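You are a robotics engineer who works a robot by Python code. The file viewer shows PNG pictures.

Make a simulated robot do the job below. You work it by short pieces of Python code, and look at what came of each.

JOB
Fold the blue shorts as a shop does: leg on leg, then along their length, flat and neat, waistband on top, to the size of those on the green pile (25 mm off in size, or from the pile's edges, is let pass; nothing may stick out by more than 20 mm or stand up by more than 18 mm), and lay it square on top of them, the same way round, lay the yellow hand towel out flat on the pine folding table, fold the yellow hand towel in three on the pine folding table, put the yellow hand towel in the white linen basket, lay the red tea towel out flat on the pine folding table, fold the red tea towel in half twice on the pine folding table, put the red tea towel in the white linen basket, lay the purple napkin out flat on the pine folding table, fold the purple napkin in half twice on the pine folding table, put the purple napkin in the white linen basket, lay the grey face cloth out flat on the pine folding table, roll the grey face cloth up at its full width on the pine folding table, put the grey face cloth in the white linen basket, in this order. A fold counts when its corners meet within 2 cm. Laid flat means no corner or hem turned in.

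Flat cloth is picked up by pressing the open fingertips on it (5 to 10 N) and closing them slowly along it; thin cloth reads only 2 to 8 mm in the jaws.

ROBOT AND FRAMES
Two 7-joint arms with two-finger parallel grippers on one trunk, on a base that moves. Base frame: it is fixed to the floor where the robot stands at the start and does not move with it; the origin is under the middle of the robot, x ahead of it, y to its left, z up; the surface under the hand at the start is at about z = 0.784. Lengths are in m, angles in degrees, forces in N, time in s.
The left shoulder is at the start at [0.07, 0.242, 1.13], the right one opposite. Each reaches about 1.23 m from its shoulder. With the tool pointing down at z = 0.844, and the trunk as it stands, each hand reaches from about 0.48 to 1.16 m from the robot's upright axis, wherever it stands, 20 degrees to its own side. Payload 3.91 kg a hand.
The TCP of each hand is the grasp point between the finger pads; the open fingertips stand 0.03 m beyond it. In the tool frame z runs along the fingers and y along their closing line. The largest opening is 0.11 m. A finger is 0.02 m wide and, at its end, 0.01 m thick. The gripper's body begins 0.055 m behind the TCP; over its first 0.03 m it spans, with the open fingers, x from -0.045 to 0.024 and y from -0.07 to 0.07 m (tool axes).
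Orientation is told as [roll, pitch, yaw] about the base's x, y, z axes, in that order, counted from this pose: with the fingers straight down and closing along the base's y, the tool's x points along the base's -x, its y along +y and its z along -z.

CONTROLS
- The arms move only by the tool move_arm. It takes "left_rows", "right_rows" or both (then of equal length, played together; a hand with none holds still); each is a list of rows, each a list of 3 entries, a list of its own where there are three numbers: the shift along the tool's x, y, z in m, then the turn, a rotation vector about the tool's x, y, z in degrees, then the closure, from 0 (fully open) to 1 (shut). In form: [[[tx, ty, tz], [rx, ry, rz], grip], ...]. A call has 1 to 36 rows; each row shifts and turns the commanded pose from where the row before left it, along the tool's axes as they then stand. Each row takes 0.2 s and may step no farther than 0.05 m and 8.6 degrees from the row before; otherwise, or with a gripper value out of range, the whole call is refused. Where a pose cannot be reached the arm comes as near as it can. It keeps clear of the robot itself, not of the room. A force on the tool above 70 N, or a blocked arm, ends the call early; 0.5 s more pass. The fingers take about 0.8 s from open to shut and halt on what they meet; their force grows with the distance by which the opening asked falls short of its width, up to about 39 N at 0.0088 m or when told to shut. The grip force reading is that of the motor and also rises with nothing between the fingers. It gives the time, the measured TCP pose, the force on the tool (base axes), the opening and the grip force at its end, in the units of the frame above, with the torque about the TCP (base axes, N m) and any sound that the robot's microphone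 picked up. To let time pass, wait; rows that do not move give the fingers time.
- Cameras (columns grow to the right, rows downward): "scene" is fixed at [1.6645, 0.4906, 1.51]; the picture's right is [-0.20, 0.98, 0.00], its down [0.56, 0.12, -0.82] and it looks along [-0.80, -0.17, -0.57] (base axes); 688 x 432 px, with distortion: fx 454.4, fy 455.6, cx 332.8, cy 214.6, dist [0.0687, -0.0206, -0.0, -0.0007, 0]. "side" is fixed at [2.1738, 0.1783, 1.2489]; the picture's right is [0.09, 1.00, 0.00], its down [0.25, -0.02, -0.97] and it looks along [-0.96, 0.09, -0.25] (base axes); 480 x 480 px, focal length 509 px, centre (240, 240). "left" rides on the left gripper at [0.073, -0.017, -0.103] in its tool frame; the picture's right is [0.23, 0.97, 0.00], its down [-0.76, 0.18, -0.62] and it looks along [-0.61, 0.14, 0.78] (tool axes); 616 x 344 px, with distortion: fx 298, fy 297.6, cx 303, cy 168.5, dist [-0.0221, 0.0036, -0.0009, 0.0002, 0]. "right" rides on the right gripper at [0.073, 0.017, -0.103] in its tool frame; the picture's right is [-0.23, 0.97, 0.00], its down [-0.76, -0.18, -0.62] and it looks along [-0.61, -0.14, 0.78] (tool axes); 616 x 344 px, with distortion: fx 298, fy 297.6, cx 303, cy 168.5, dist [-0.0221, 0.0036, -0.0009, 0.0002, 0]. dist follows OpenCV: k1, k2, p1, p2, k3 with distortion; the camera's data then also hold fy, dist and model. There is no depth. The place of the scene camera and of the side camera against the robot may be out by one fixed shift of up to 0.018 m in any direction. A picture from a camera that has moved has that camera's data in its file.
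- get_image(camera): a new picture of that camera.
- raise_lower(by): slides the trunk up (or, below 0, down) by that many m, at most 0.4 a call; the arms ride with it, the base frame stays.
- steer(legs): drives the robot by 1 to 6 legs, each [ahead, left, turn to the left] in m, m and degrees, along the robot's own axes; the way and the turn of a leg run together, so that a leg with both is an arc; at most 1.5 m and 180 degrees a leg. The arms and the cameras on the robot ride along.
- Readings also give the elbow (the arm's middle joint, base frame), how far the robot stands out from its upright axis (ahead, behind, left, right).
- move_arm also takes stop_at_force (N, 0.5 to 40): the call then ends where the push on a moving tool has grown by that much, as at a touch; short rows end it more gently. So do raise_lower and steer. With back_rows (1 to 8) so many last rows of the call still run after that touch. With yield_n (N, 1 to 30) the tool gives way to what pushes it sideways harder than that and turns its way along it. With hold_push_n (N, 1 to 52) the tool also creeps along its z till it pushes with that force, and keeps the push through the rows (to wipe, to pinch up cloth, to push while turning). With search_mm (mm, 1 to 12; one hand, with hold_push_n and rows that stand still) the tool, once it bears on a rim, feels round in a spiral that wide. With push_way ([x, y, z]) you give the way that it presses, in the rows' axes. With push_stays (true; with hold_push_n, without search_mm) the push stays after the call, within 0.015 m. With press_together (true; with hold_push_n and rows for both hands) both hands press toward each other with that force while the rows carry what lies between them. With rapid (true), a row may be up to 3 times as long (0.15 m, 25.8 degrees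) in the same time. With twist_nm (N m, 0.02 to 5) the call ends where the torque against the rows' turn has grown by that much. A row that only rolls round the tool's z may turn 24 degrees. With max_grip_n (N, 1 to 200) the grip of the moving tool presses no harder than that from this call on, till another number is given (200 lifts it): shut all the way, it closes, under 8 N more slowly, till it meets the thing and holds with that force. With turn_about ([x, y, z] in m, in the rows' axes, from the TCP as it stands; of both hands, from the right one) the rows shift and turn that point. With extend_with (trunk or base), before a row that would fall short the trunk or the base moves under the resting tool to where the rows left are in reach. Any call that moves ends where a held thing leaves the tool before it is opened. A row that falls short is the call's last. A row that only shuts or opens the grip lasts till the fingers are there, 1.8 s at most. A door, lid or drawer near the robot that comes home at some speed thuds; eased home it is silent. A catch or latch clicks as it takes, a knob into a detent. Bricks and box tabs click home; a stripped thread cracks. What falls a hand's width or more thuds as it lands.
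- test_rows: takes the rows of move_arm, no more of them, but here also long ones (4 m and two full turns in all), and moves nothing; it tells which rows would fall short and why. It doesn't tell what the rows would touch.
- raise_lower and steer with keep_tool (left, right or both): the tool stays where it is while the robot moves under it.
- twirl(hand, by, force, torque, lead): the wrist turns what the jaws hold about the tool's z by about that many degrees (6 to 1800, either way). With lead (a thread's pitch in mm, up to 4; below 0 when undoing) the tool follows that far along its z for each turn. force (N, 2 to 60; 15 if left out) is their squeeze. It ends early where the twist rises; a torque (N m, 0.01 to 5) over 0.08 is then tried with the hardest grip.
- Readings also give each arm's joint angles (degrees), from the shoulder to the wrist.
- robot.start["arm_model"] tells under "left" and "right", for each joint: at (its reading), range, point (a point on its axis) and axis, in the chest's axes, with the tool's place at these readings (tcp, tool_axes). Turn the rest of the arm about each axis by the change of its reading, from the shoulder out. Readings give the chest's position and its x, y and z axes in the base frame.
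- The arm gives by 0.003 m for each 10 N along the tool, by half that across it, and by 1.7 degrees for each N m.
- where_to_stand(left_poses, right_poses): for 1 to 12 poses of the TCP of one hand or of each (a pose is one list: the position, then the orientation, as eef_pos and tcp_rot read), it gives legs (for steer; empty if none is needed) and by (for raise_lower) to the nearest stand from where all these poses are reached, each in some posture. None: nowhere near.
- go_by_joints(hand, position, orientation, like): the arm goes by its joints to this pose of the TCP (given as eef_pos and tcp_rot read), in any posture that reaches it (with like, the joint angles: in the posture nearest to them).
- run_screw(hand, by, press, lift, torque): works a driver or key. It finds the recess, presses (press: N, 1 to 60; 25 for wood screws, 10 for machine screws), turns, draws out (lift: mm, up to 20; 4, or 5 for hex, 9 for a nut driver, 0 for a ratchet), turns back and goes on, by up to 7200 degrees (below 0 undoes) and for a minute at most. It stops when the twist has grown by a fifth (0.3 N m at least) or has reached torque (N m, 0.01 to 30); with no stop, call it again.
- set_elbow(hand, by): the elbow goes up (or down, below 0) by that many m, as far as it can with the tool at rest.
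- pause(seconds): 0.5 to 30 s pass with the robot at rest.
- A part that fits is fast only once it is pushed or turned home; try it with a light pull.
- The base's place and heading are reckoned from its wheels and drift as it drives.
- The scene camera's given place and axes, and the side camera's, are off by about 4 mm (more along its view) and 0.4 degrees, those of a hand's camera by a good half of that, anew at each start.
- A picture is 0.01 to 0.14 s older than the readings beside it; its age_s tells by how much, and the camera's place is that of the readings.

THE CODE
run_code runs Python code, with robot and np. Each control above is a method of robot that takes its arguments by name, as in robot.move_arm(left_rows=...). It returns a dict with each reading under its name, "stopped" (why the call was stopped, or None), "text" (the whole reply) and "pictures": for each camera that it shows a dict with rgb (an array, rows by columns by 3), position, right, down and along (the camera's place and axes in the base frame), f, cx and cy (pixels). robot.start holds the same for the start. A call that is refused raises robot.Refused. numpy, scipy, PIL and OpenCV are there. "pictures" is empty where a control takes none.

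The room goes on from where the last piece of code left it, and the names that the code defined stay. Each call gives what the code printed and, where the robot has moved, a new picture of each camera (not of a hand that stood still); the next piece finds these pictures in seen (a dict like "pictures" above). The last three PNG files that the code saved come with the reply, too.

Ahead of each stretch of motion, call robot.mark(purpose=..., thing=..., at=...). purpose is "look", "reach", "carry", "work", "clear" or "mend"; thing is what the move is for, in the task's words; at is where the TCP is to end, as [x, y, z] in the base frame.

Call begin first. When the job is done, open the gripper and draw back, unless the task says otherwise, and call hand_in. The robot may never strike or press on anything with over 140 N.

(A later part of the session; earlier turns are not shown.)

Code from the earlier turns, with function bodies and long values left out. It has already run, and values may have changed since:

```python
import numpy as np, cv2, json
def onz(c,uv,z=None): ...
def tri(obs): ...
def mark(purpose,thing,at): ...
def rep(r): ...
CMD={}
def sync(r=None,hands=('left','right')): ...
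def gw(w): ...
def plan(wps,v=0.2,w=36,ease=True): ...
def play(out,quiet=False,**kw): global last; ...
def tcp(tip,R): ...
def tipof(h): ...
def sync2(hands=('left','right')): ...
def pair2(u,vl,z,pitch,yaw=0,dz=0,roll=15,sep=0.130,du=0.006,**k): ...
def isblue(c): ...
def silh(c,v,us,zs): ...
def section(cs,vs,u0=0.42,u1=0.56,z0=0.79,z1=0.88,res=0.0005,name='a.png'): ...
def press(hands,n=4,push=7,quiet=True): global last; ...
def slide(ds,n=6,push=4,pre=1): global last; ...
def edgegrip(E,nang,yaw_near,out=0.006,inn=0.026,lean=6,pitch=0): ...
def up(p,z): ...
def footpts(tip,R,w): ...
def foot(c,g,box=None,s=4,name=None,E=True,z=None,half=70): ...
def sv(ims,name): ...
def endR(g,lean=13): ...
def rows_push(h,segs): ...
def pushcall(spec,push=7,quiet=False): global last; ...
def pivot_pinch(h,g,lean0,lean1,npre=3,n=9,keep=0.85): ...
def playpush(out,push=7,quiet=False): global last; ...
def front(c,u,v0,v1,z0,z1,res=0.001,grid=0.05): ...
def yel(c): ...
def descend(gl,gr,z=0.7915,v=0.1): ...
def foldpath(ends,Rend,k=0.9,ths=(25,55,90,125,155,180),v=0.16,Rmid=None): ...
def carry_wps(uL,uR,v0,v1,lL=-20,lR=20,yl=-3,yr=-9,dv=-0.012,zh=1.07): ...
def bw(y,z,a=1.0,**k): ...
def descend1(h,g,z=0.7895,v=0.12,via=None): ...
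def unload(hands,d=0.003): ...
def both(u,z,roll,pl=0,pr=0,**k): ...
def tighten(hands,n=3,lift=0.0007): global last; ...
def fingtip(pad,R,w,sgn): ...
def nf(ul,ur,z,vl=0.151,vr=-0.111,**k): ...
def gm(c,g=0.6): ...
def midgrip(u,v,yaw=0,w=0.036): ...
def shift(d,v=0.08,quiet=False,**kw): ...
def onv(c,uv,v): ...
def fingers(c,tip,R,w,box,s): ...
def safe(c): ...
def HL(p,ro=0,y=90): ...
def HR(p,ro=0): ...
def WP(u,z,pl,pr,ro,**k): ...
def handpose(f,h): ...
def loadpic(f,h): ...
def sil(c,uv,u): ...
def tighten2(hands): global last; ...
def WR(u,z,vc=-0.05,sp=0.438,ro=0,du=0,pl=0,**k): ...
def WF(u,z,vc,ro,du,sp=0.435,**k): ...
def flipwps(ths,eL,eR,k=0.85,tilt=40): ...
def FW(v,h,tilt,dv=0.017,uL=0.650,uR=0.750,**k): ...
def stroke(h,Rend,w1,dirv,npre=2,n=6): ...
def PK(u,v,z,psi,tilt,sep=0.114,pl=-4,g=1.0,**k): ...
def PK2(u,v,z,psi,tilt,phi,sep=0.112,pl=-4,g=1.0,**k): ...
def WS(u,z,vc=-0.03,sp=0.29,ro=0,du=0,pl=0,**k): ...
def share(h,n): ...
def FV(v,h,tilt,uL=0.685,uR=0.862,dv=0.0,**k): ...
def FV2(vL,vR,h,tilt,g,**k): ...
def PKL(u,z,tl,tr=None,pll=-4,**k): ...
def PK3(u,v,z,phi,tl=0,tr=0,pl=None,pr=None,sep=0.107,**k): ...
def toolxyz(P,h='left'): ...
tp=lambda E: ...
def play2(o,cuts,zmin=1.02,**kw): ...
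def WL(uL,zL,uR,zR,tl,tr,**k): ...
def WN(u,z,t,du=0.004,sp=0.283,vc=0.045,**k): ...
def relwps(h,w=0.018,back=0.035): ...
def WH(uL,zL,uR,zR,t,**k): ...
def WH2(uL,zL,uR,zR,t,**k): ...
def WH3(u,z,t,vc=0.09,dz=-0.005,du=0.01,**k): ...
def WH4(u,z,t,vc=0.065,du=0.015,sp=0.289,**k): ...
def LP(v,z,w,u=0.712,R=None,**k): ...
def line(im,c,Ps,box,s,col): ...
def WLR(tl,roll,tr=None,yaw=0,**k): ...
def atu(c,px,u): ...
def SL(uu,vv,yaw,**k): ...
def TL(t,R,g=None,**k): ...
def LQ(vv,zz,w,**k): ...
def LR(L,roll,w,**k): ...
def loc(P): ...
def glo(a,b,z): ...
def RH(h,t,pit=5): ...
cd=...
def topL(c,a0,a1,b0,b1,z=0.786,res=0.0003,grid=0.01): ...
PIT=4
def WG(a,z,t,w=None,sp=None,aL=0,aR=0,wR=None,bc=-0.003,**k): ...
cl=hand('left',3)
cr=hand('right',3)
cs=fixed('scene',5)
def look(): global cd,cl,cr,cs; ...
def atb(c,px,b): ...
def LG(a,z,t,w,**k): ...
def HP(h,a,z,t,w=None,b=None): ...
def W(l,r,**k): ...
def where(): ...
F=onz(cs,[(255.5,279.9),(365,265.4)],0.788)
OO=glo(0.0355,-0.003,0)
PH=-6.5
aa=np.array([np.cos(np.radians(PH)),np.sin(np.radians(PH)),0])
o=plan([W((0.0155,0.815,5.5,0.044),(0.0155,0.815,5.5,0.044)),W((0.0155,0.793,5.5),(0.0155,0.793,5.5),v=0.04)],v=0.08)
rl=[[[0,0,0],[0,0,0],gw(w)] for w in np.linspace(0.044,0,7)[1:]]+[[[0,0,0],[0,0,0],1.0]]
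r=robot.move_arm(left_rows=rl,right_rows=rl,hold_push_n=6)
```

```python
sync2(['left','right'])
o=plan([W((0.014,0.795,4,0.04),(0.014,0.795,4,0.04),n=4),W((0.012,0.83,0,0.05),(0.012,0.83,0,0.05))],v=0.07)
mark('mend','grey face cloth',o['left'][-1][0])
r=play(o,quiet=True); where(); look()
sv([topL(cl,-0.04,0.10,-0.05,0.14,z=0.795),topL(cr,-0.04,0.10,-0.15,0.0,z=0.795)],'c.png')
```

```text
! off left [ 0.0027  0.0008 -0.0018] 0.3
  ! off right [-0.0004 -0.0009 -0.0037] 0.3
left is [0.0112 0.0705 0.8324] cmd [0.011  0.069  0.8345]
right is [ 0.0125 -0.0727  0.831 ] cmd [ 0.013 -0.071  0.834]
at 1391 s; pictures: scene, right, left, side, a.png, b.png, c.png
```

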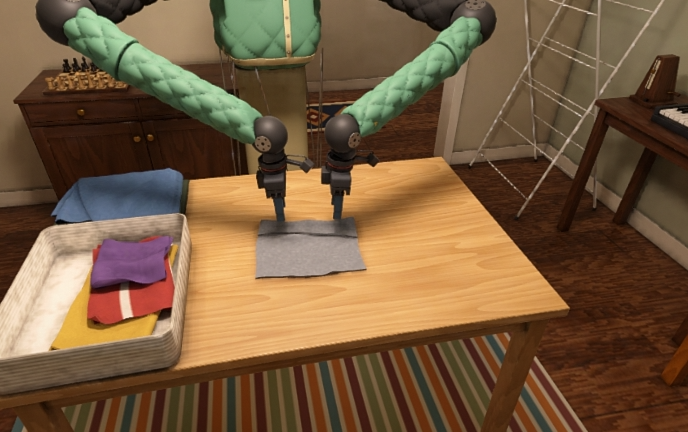

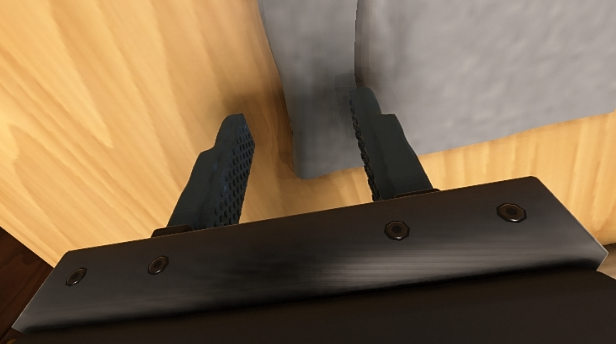

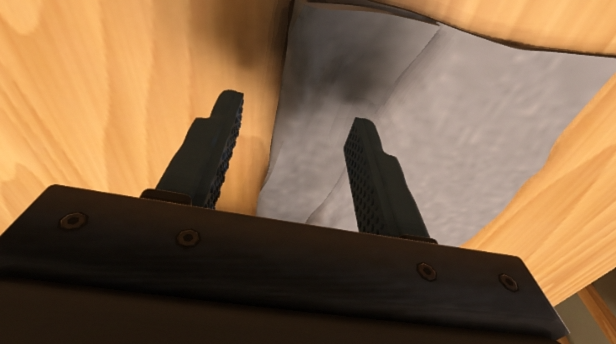

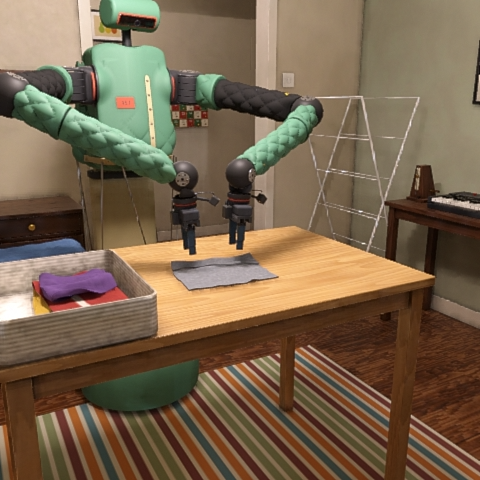

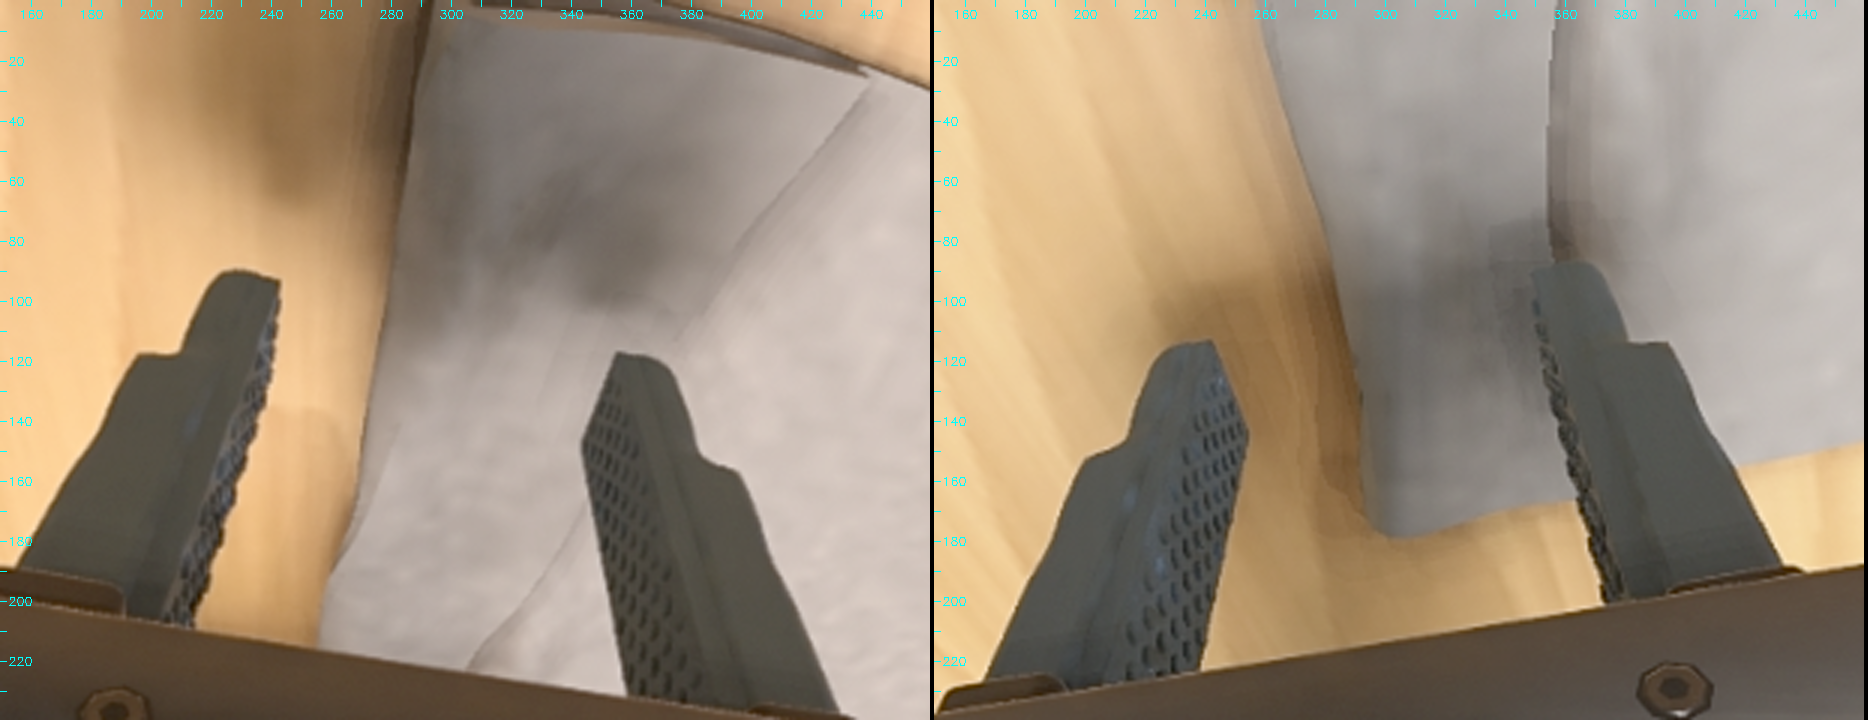

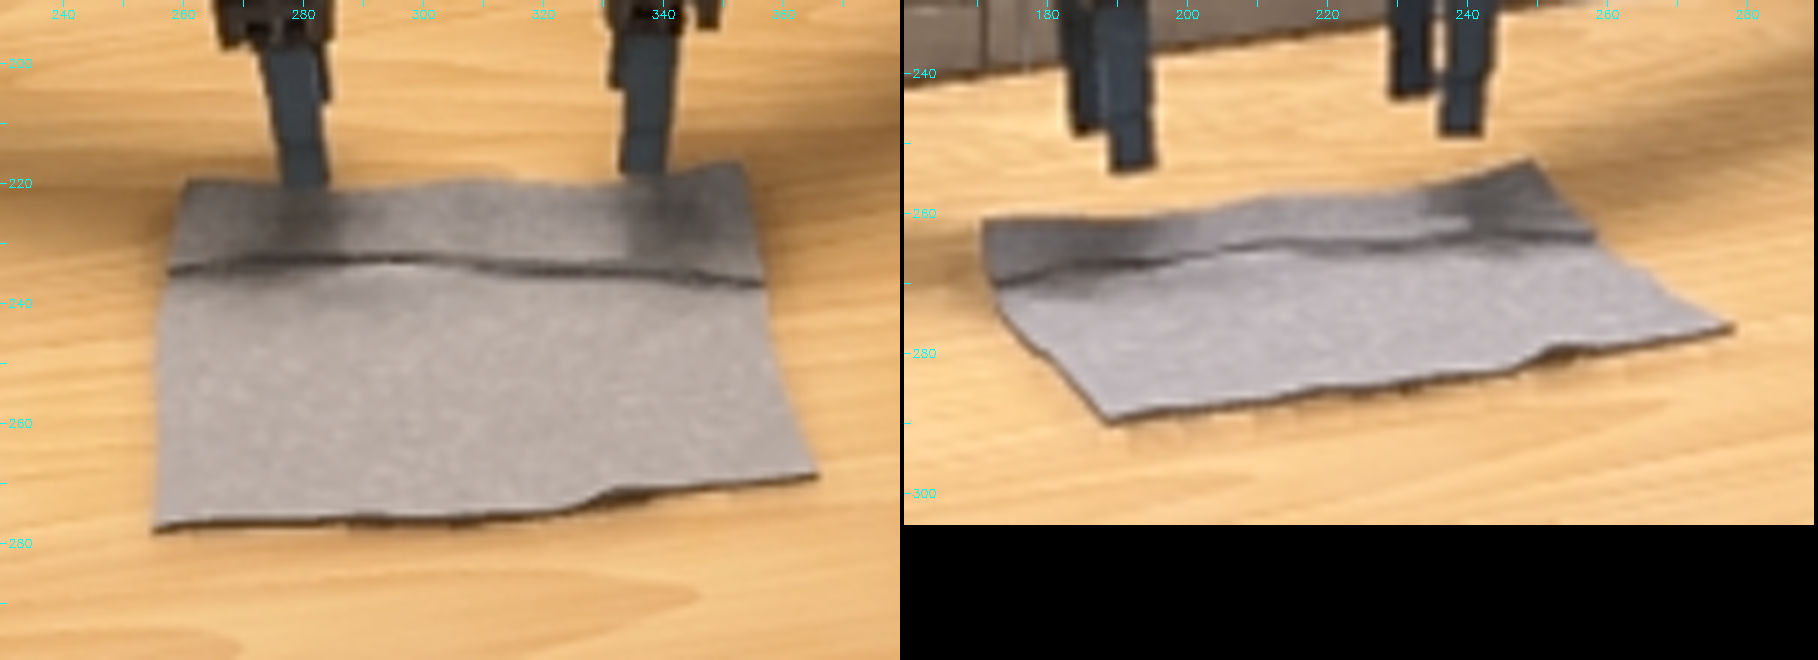

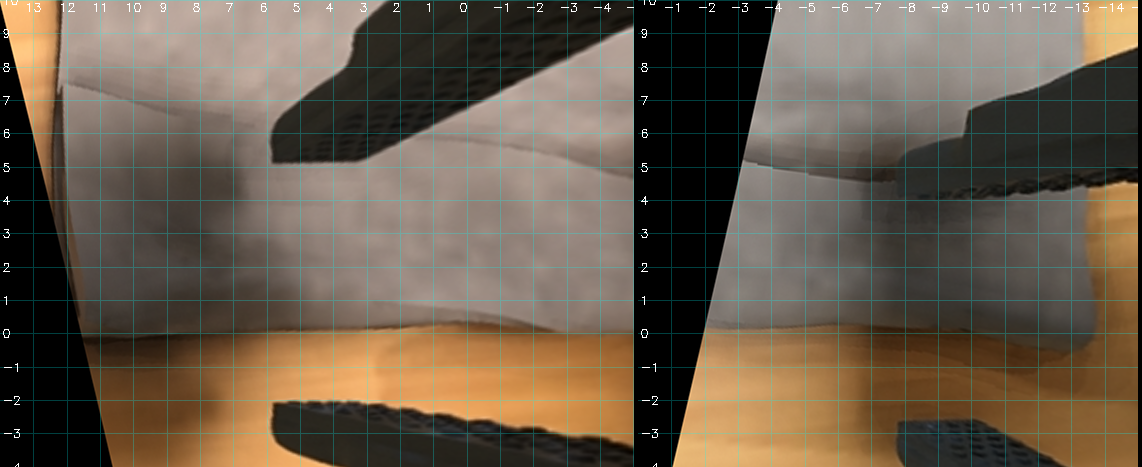

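```python
def WL(a,z,t,w=None,b=None,**k): return dict(left=HP('left',a,z,t,w,b),**k)
o=plan([WL(0.034,0.812,0,0.0,0.088),WL(0.034,0.7935,0,0.0,0.088,v=0.04,n=3),WL(0.033,0.7932,0,0.0,0.088,n=1),WL(-0.008,0.7945,0,0.0,0.088,v=0.03),WL(-0.008,0.815,0,0.0,0.086,v=0.05),WL(-0.002,0.83,2,0.045,0.075)],v=0.08)
mark('mend','grey face cloth',o['left'][-1][0])
r=play(o,quiet=True); where(); look()
sv([topL(cl,-0.05,0.10,-0.05,0.14,z=0.795),topL(cr,-0.05,0.10,-0.15,0.0,z=0.795)],'c.png')
```

```text
! off left [ 0.0011  0.0035 -0.0032] 0.5
left is [-0.0025  0.0767  0.8327] cmd [-0.003   0.074   0.8345]
right is [ 0.0125 -0.0727  0.8308] cmd [ 0.013 -0.071  0.834]
at 1395 s; pictures: scene, left, side, a.png, b.png, c.png
```

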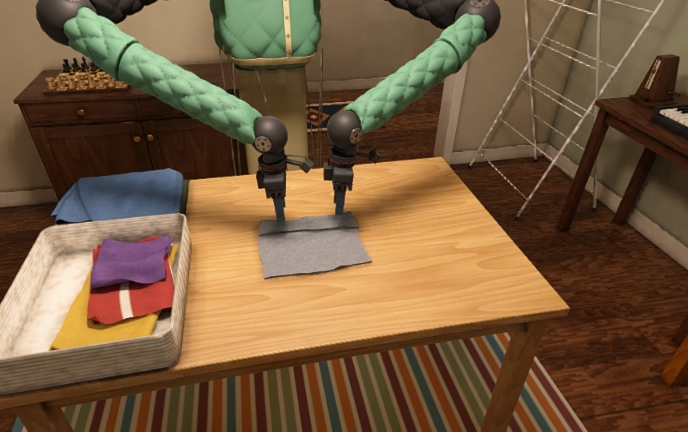

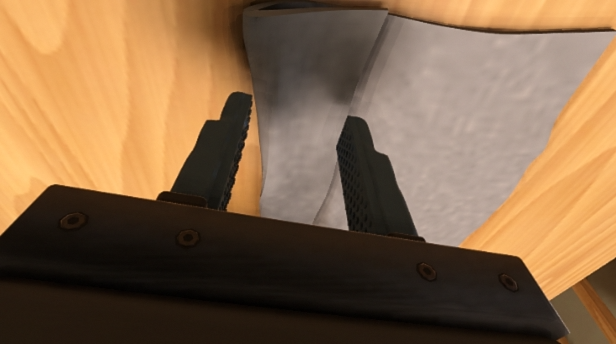

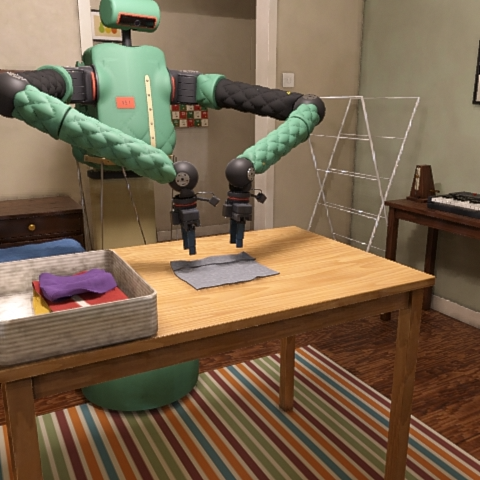

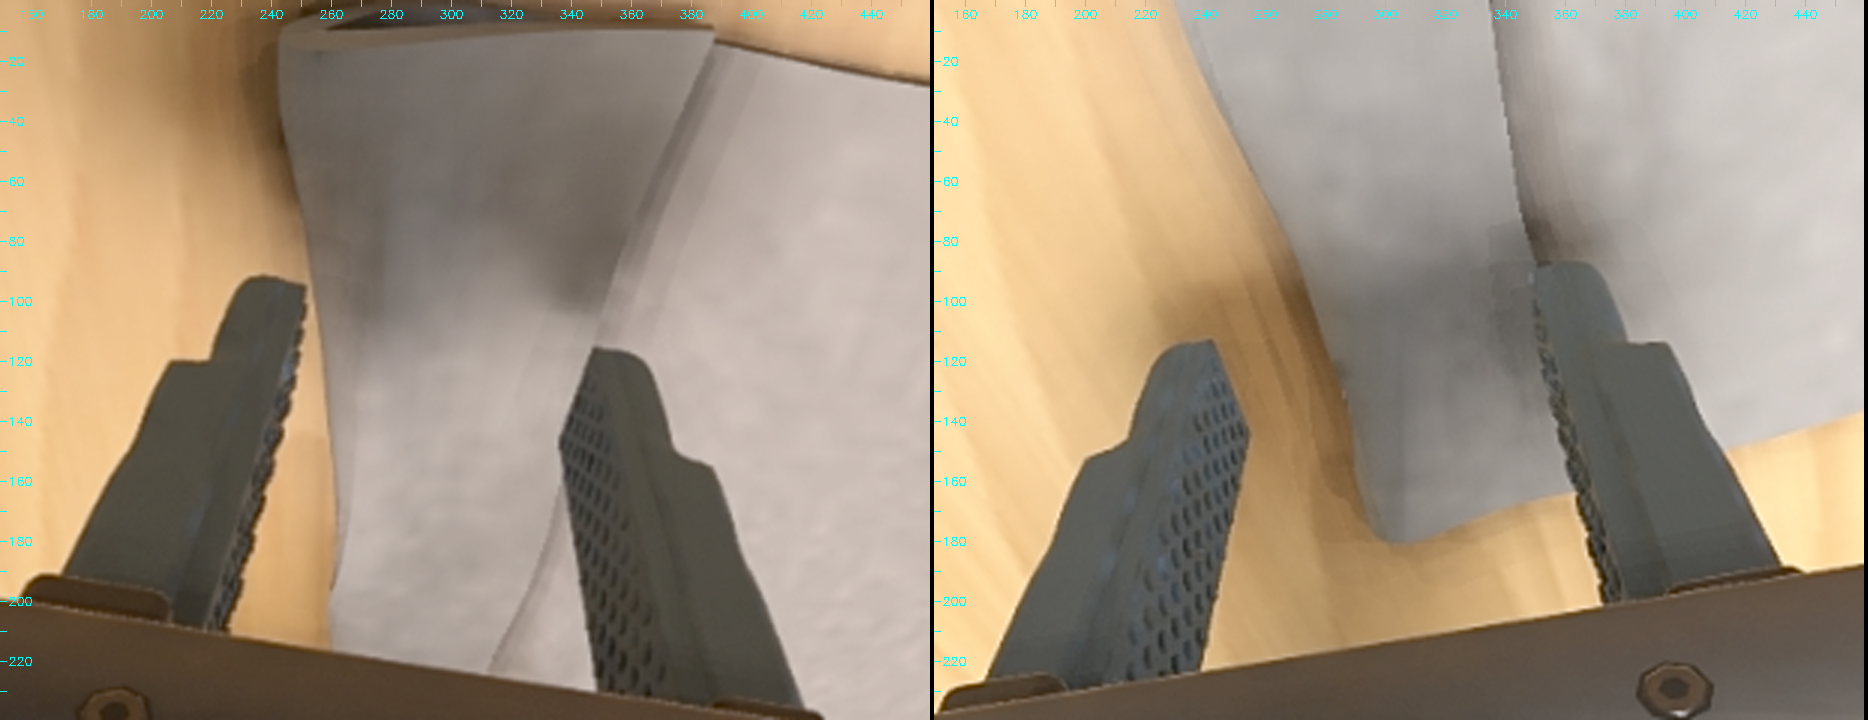

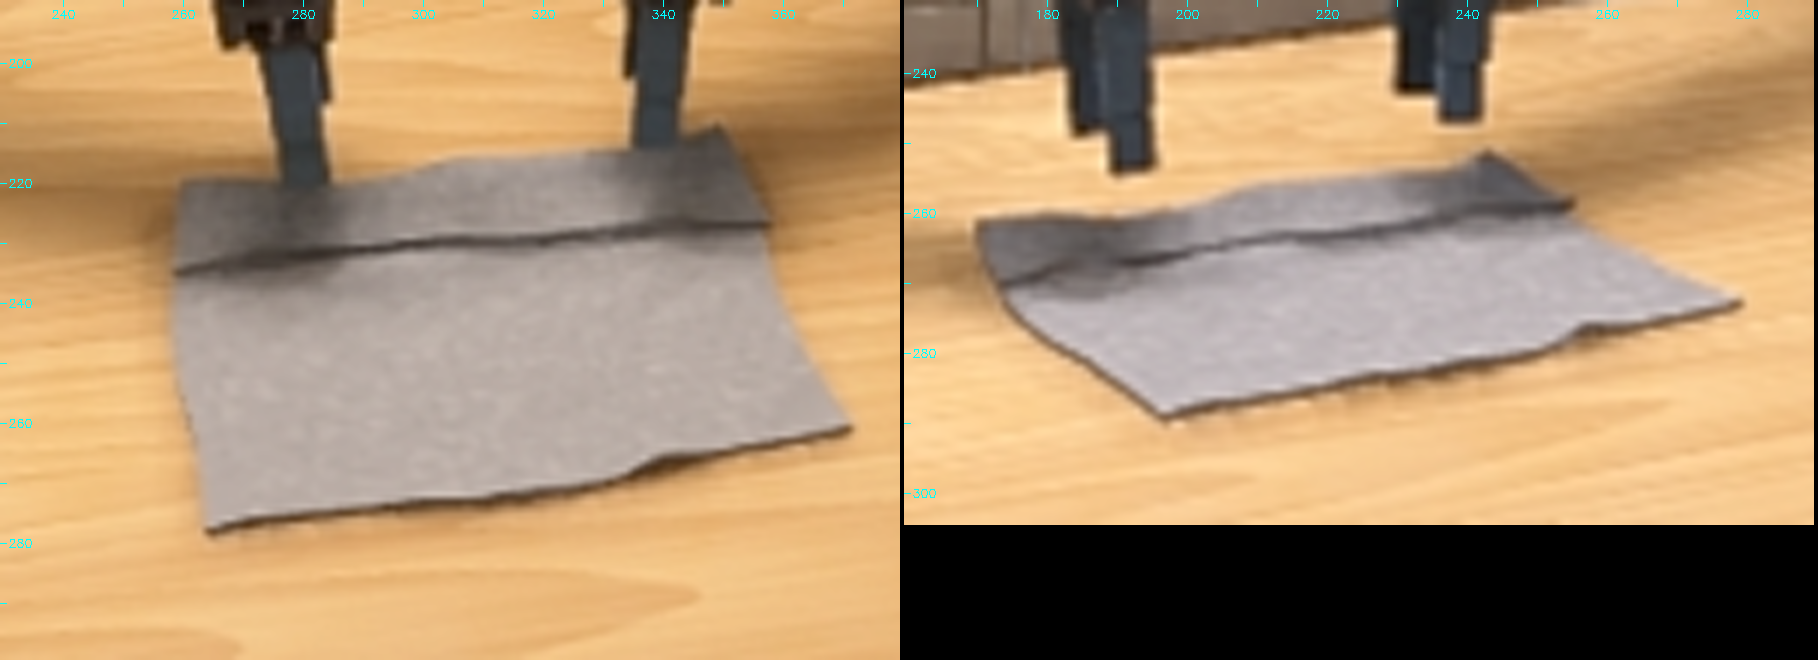

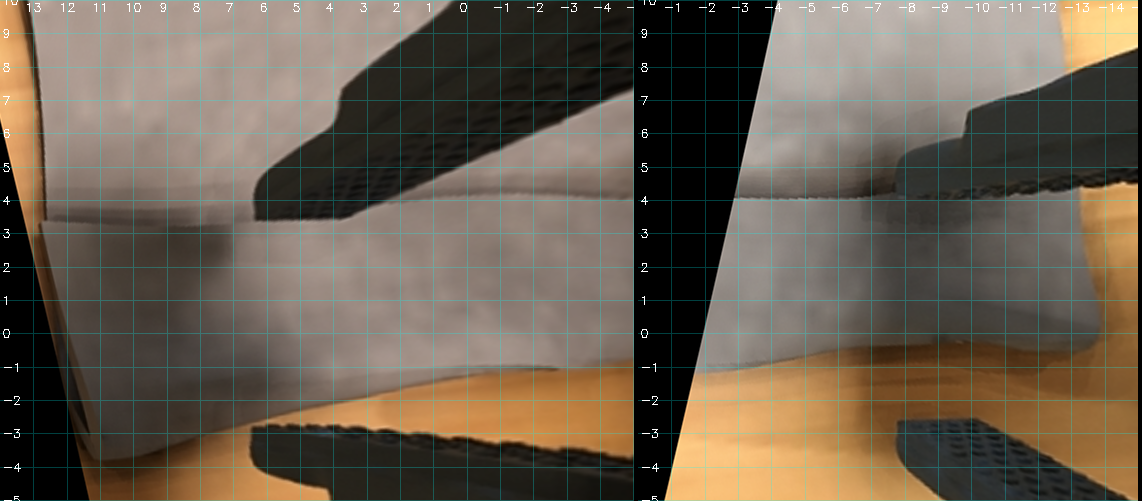

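```python
def PV(aF,zF,t,w,b,h='left'):
    """pose with the front finger's outer tip edge at (aF,zF)"""
    th=np.radians(t); d=w/2+0.01
    return HP(h,aF-d*np.cos(th),zF-d*np.sin(th),t,w,b)
o=plan([dict(left=PV(0.058,0.81,-7.2,0.042,0.09)),dict(left=PV(0.058,0.7895,-7.2,0.042,0.09),v=0.04)],v=0.08)
r=play(o,quiet=True)
press(['left'],n=4,push=4); print(share('left',aa))
# stroke, keeping the front fingertip where it is
p,R,_=CMD['left']; y=R[:,1]*np.sign(R[:,1]@aa); Fp=tipof('left')+y*(0.021+0.01); print(loc(Fp))
L=[]
for s in np.linspace(0,1,8)[1:]:
    w=0.042+0.044*s; t=-np.degrees(np.arcsin((0.0065+0.0015*s)/(w+0.01))); Ri=RH('left',t,PIT); y=Ri[:,1]*np.sign(Ri[:,1]@aa)
    L.append((tcp(Fp-y*(w/2+0.01),Ri),Ri,gw(w)))
r=playpush({'left':L+[L[-1]]*2},push=4); look()
sv([topL(cl,-0.07,0.08,-0.05,0.14,z=0.795),topL(cr,-0.07,0.08,-0.15,0.0,z=0.795)],'c.png')
```

```text
! off left [ 0.0022  0.0023 -0.0025] 0.2
[('left', array([0.7774, 0.0377, 0.7916]), array([-1.3,  1.1,  3.3]))]
0.033462551393596336
[0.05876689 0.09109696 0.78772915]
t 1399.8 stopped: None
L [0.7589 0.042  0.8211] ypr [-96.3  -3.7  -4.5] F [ 1.3 -0.6  3.2] w 0.0833 g 0.7 q [77, 33, -105, 89, 86, -68, -39] elb [0.51 0.43 1.2 ]
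R [ 0.7436 -0.1249  0.86  ] ypr [-96.5   4.   -0.3] F [0.5 1.1 0.2] w 0.0502 g 0.0 q [86, 28, -114, 94, -94, 61, -16] elb [ 0.55 -0.54  1.26]
chest [-0.021 -0.078  1.311]
  > left joints allow a turn about the tool's z of: [130.0, -210.0]
  > stops so far: 2
left tip [0.7563 0.0403 0.7913]
at 1400 s; pictures: scene, left, side, a.png, b.png, c.png
```

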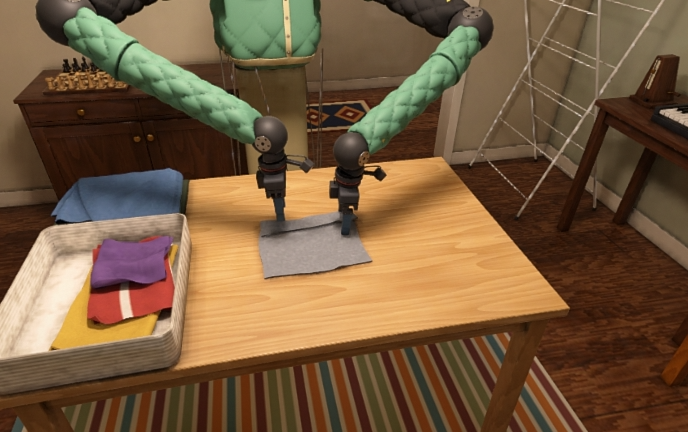

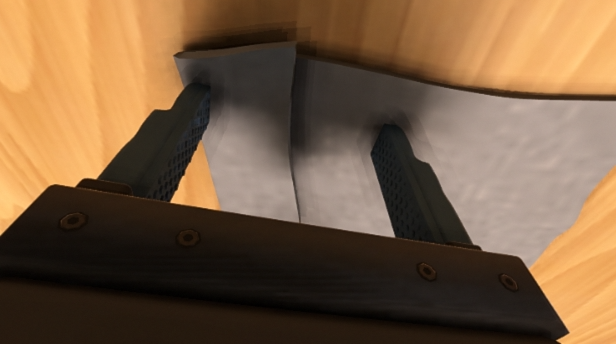

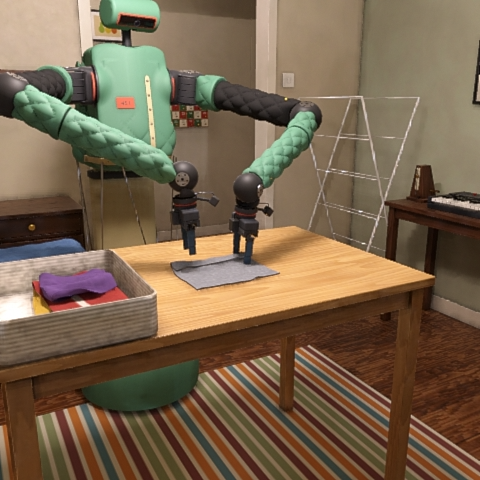

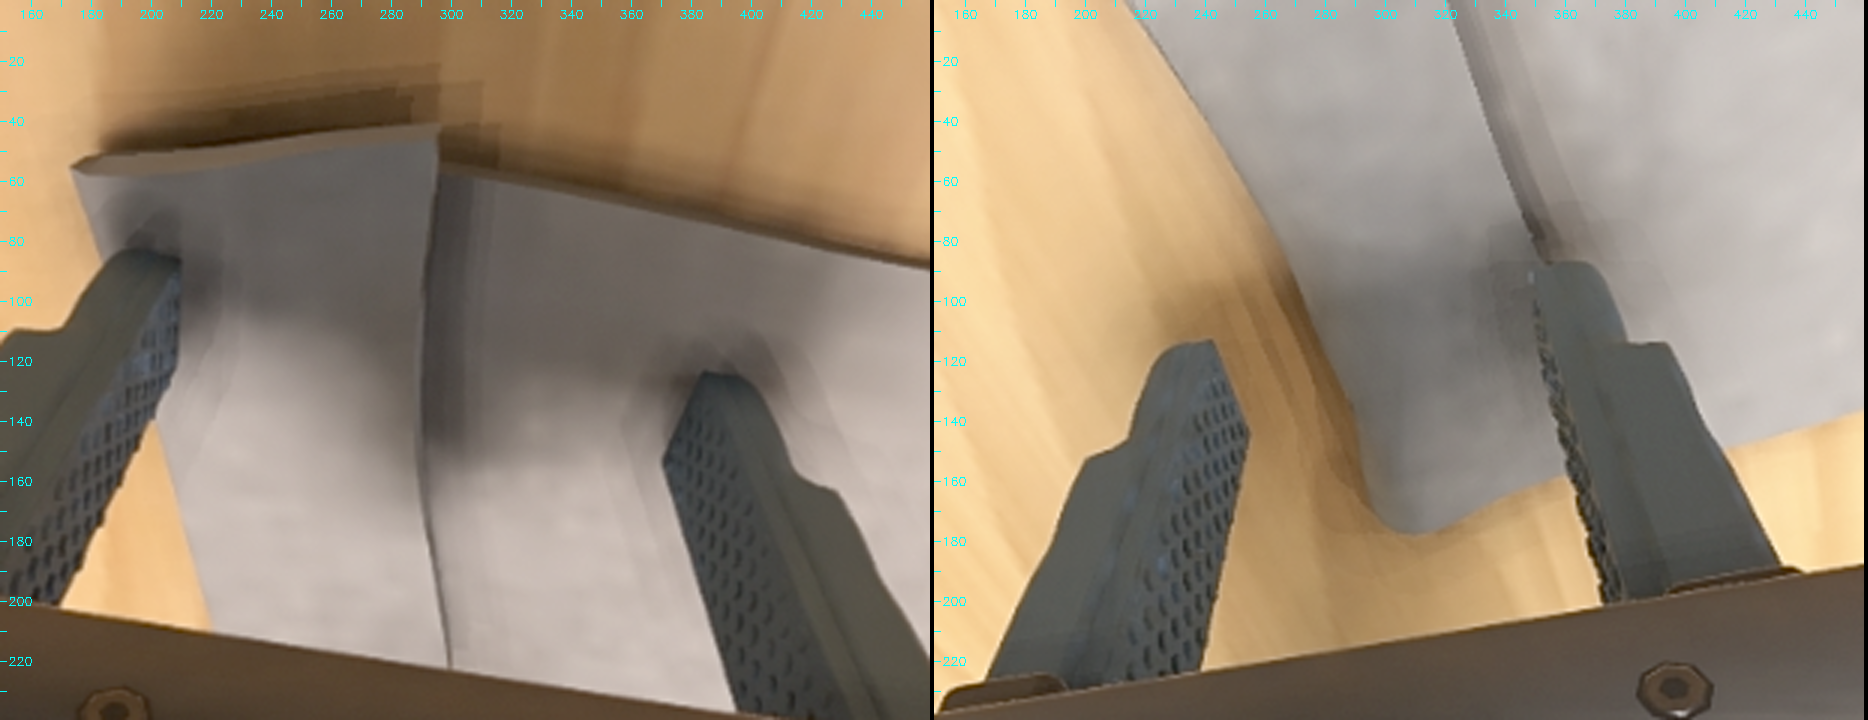

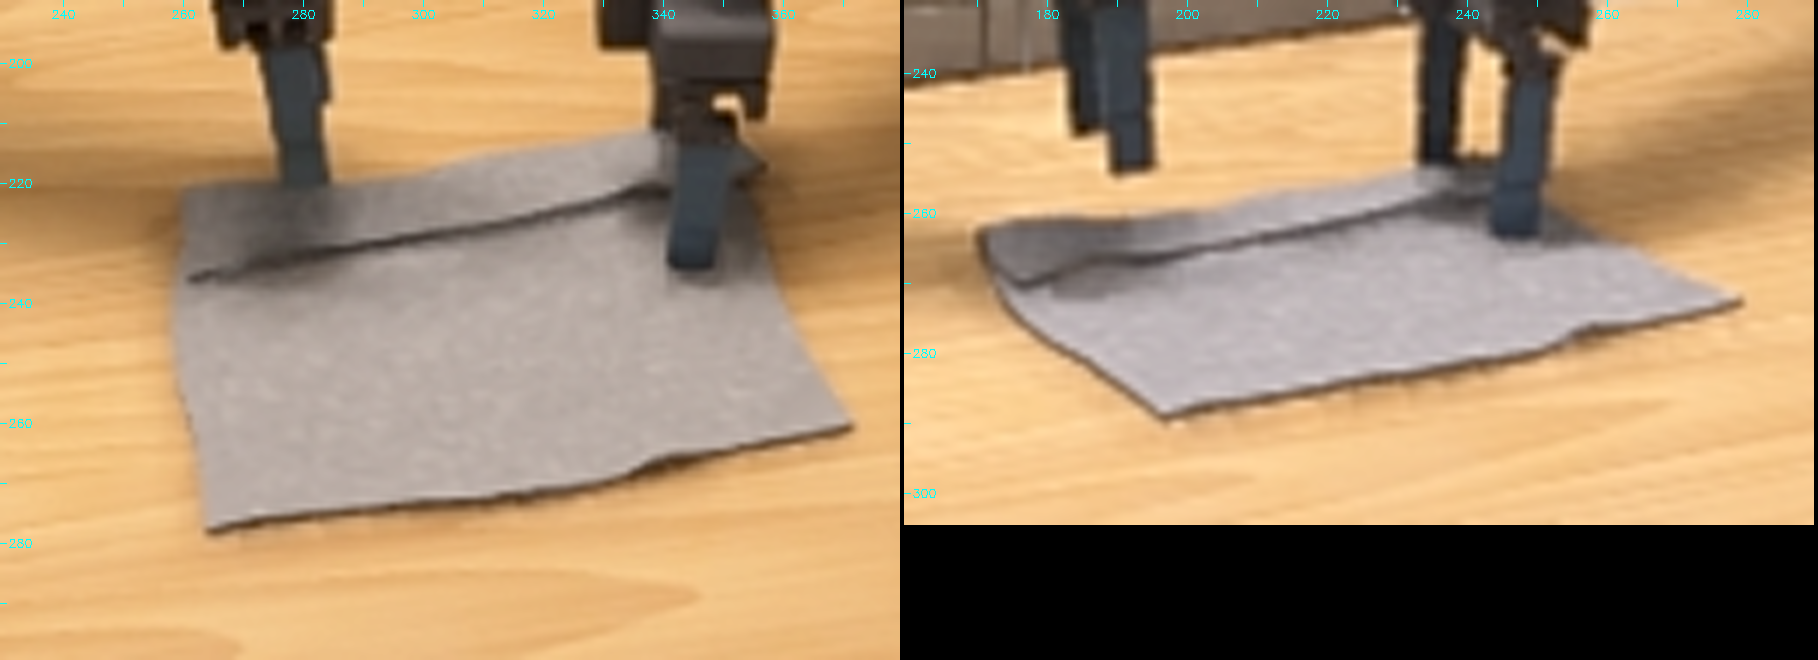

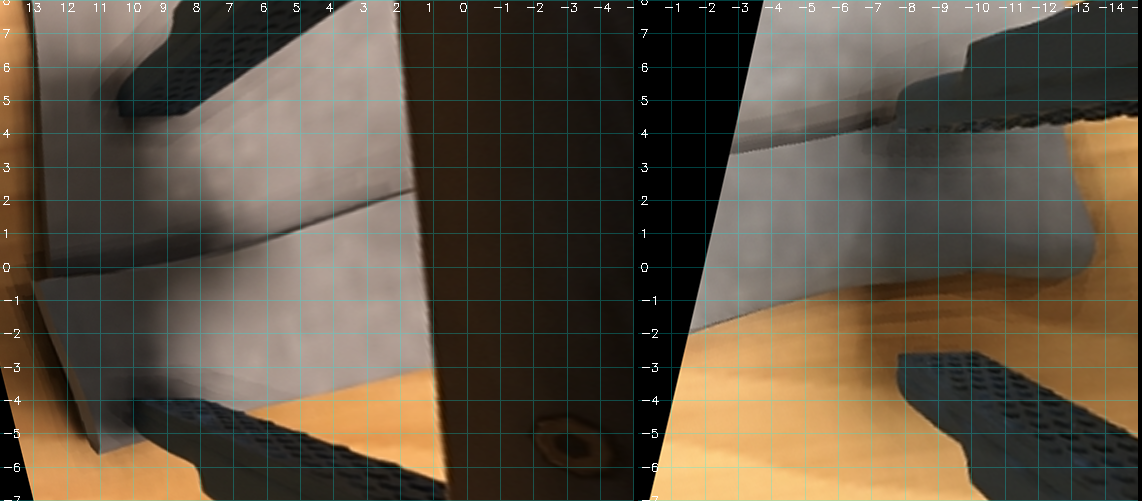

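```python
sync2(['left'])
print('far',loc(onz(cs,[(263.5,277.7),(371.5,260.7)],0.788)).round(3))
tl=tipof('left'); Rl=CMD['left'][1]
OO=glo(-0.024,-0.001,0); PH=7.0
aa=np.array([np.cos(np.radians(PH)),np.sin(np.radians(PH)),0]); bb=np.array([-aa[1],aa[0],0])
o=plan([dict(left=(tcp(tl+[0,0,0.018],Rl),Rl,None),v=0.05),W((0.016,0.83,3,0.048),(0.016,0.83,3,0.048))],v=0.08)
mark('reach','grey face cloth',o['left'][-1][0])
r=play(o,quiet=True); where(); look()
sv([topL(cl,-0.04,0.10,-0.05,0.14,z=0.795),topL(cr,-0.04,0.10,-0.15,0.0,z=0.795)],'c.png')
print('far',loc(onz(cs,[(263.5,277.7),(371.5,260.7)],0.788)).round(3))
```

```text
far [[ 0.207 -0.107  0.788]
 [ 0.165  0.147  0.788]]
  ! off right [-0.0011 -0.0013 -0.0022] 0.5
left is [0.0146 0.0665 0.8331] cmd [0.015  0.069  0.8345]
right is [ 0.0169 -0.0718  0.8301] cmd [ 0.017 -0.071  0.834]
far [[ 0.2   -0.157  0.788]
 [ 0.218  0.1    0.788]]
at 1401 s; pictures: scene, right, left, side, a.png, b.png, c.png
```

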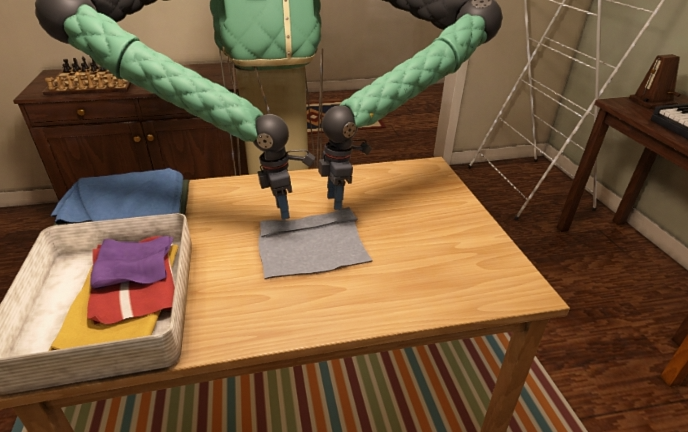

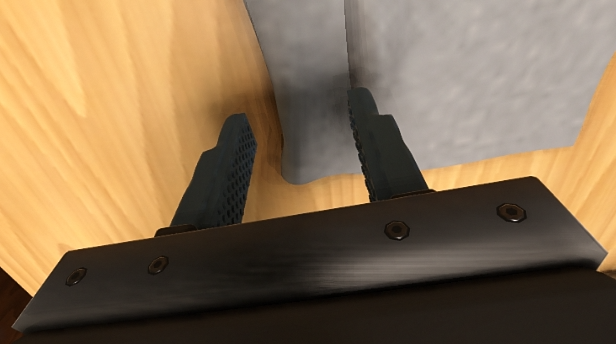

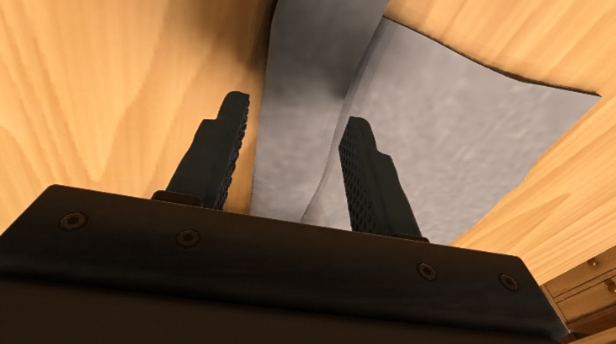

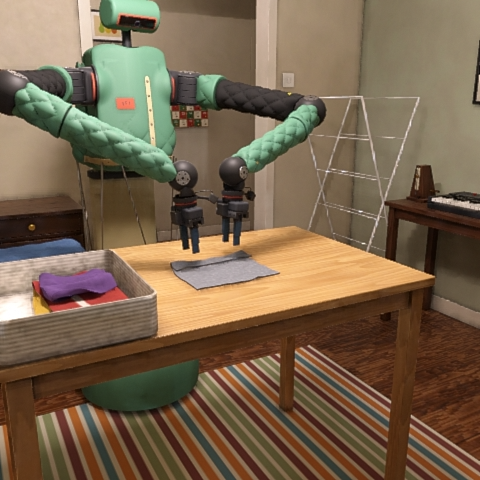

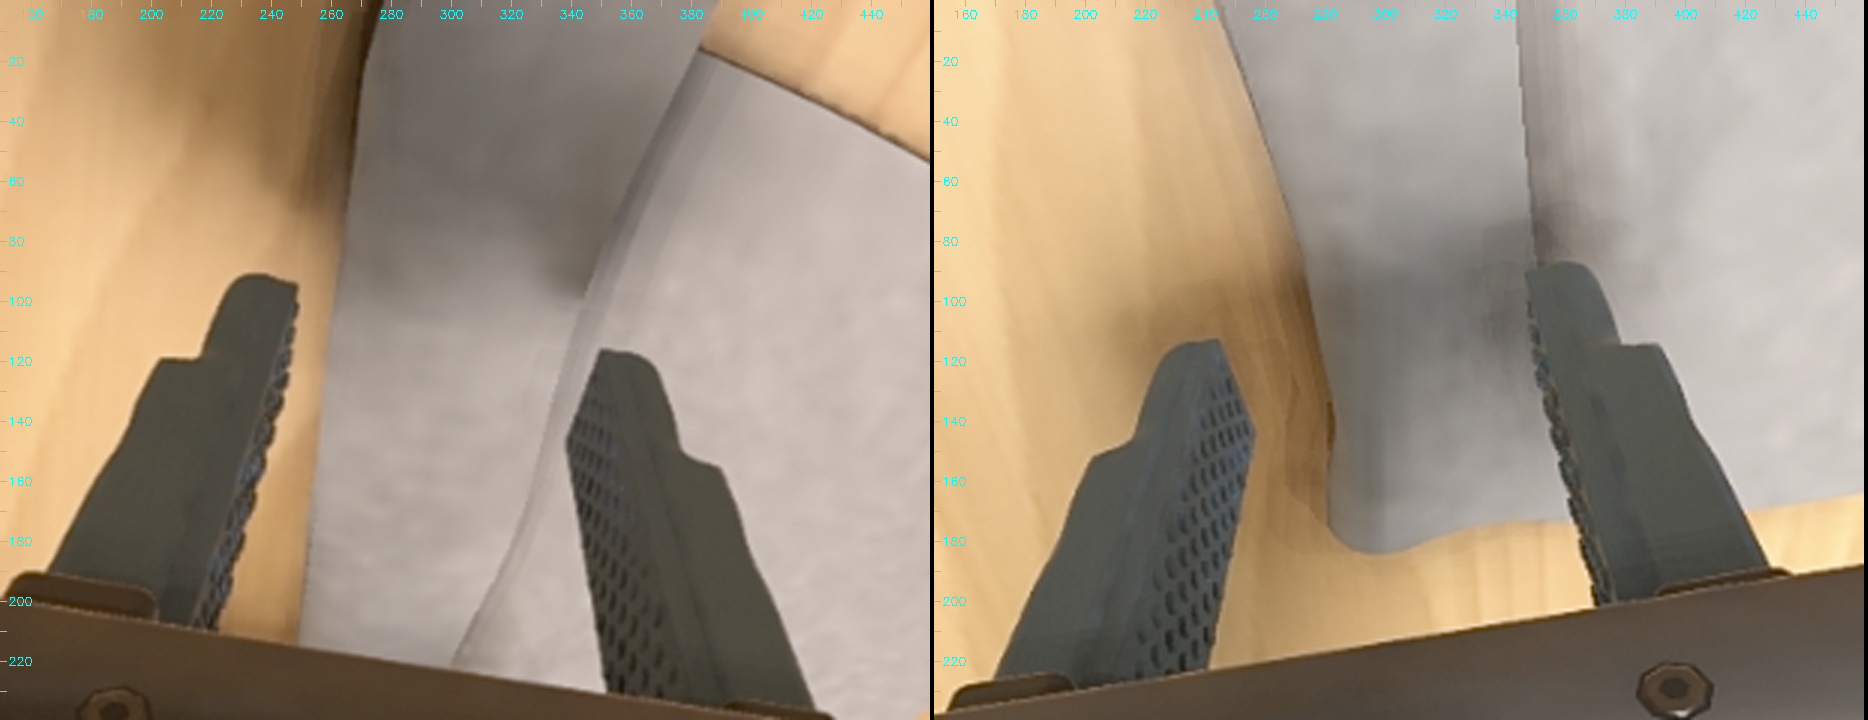

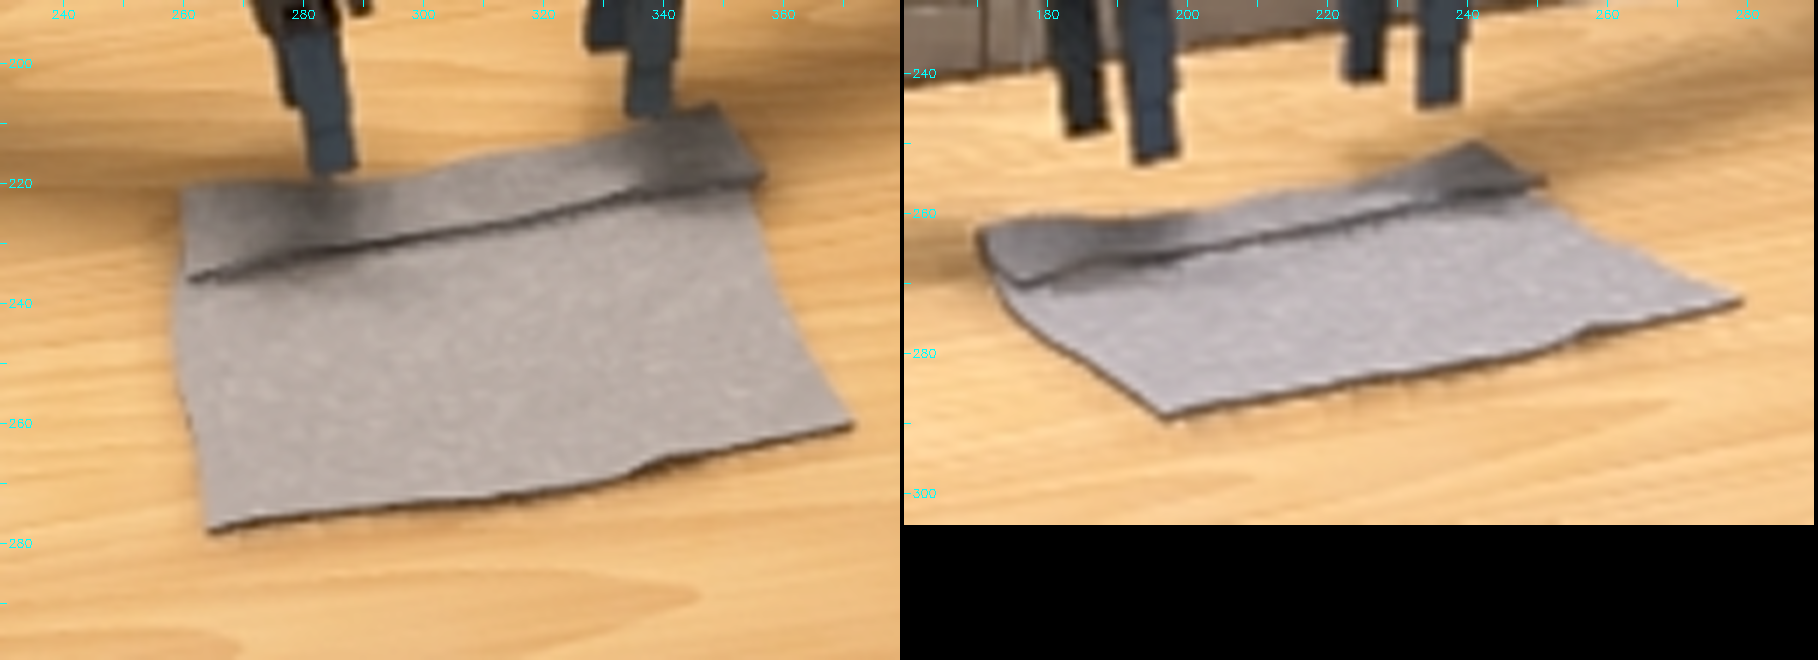

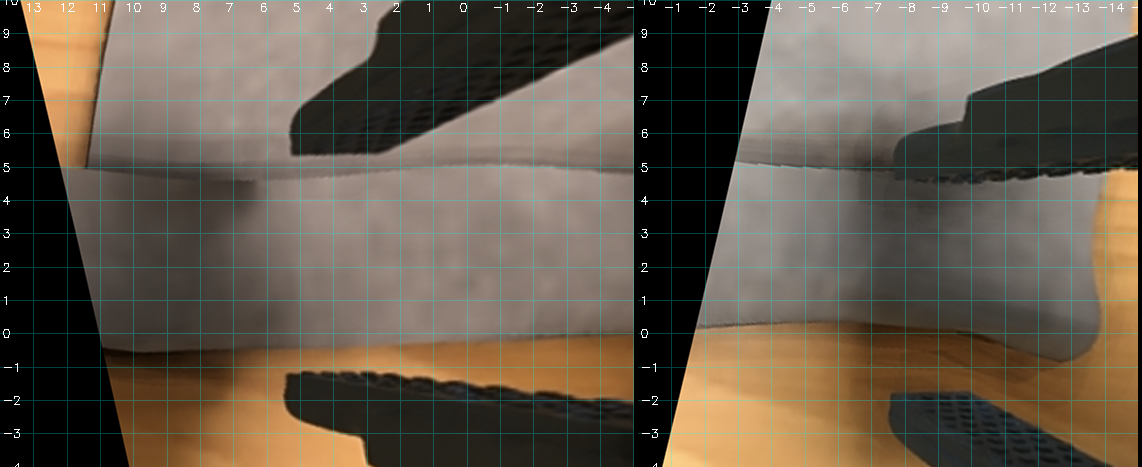

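```python
BC=-0.009
o=plan([W((0.007,0.812,7.5,0.034),(0.012,0.812,7.5,0.034)),W((0.007,0.793,7.5),(0.012,0.793,7.5),v=0.04)],v=0.08)
r=play(o,quiet=True)
press(['left','right'],n=5,push=5); print(share('left',-aa),share('right',-aa))
rl=[[[0,0,0],[0,0,0],gw(w)] for w in np.linspace(0.034,0,6)[1:]]+[[[0,0,0],[0,0,0],1.0]]
mark('work','grey face cloth',tcp(glo(0.08,0.06,0.81),RH('left',-50)))
r=robot.move_arm(left_rows=rl,right_rows=rl,hold_push_n=5); last=r; CMD['left'][2]=1.0; CMD['right'][2]=1.0; sync(r,['left','right']); rep(r)
look(); where()
```

```text
! off left [ 0.0006 -0.001  -0.0028] 0.6
  ! off right [-0.0009 -0.0017 -0.0021] 0.5
[('left', array([0.7148, 0.0103, 0.7893]), array([-0. ,  0.4,  2.8])), ('right', array([ 0.7384, -0.1262,  0.7878]), array([-0.2, -1.6,  3.9]))]
-0.022460703574872606 -0.02091569040549234
t 1415.6 stopped: None
L [0.7104 0.0121 0.8238] ypr [-83.4  -3.9   7.3] F [ 1.5 -0.3  6.2] w 0.0047 g 26.8 q [77, 35, -106, 101, 67, -64, -10] elb [0.5  0.45 1.19]
R [ 0.7342 -0.1288  0.8223] ypr [-82.5   4.1   7.5] F [-0.7  1.7  4.9] w 0.0077 g 9.9 q [85, 29, -117, 97, -104, 55, -23] elb [ 0.55 -0.54  1.25]
chest [-0.021 -0.078  1.307]
  > left joints allow a turn about the tool's z of: [170.0, -240.0]
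  > right joints allow a turn about the tool's z of: [200.0, -150.0]
  > stops so far: 2
left is [0.0064 0.0572 0.7947] cmd [0.0062 0.0581 0.7941]
right is [ 0.0122 -0.0812  0.7917] cmd [ 0.0128 -0.0803  0.7926]
at 1416 s; pictures: scene, right, left, side, a.png, b.png
```

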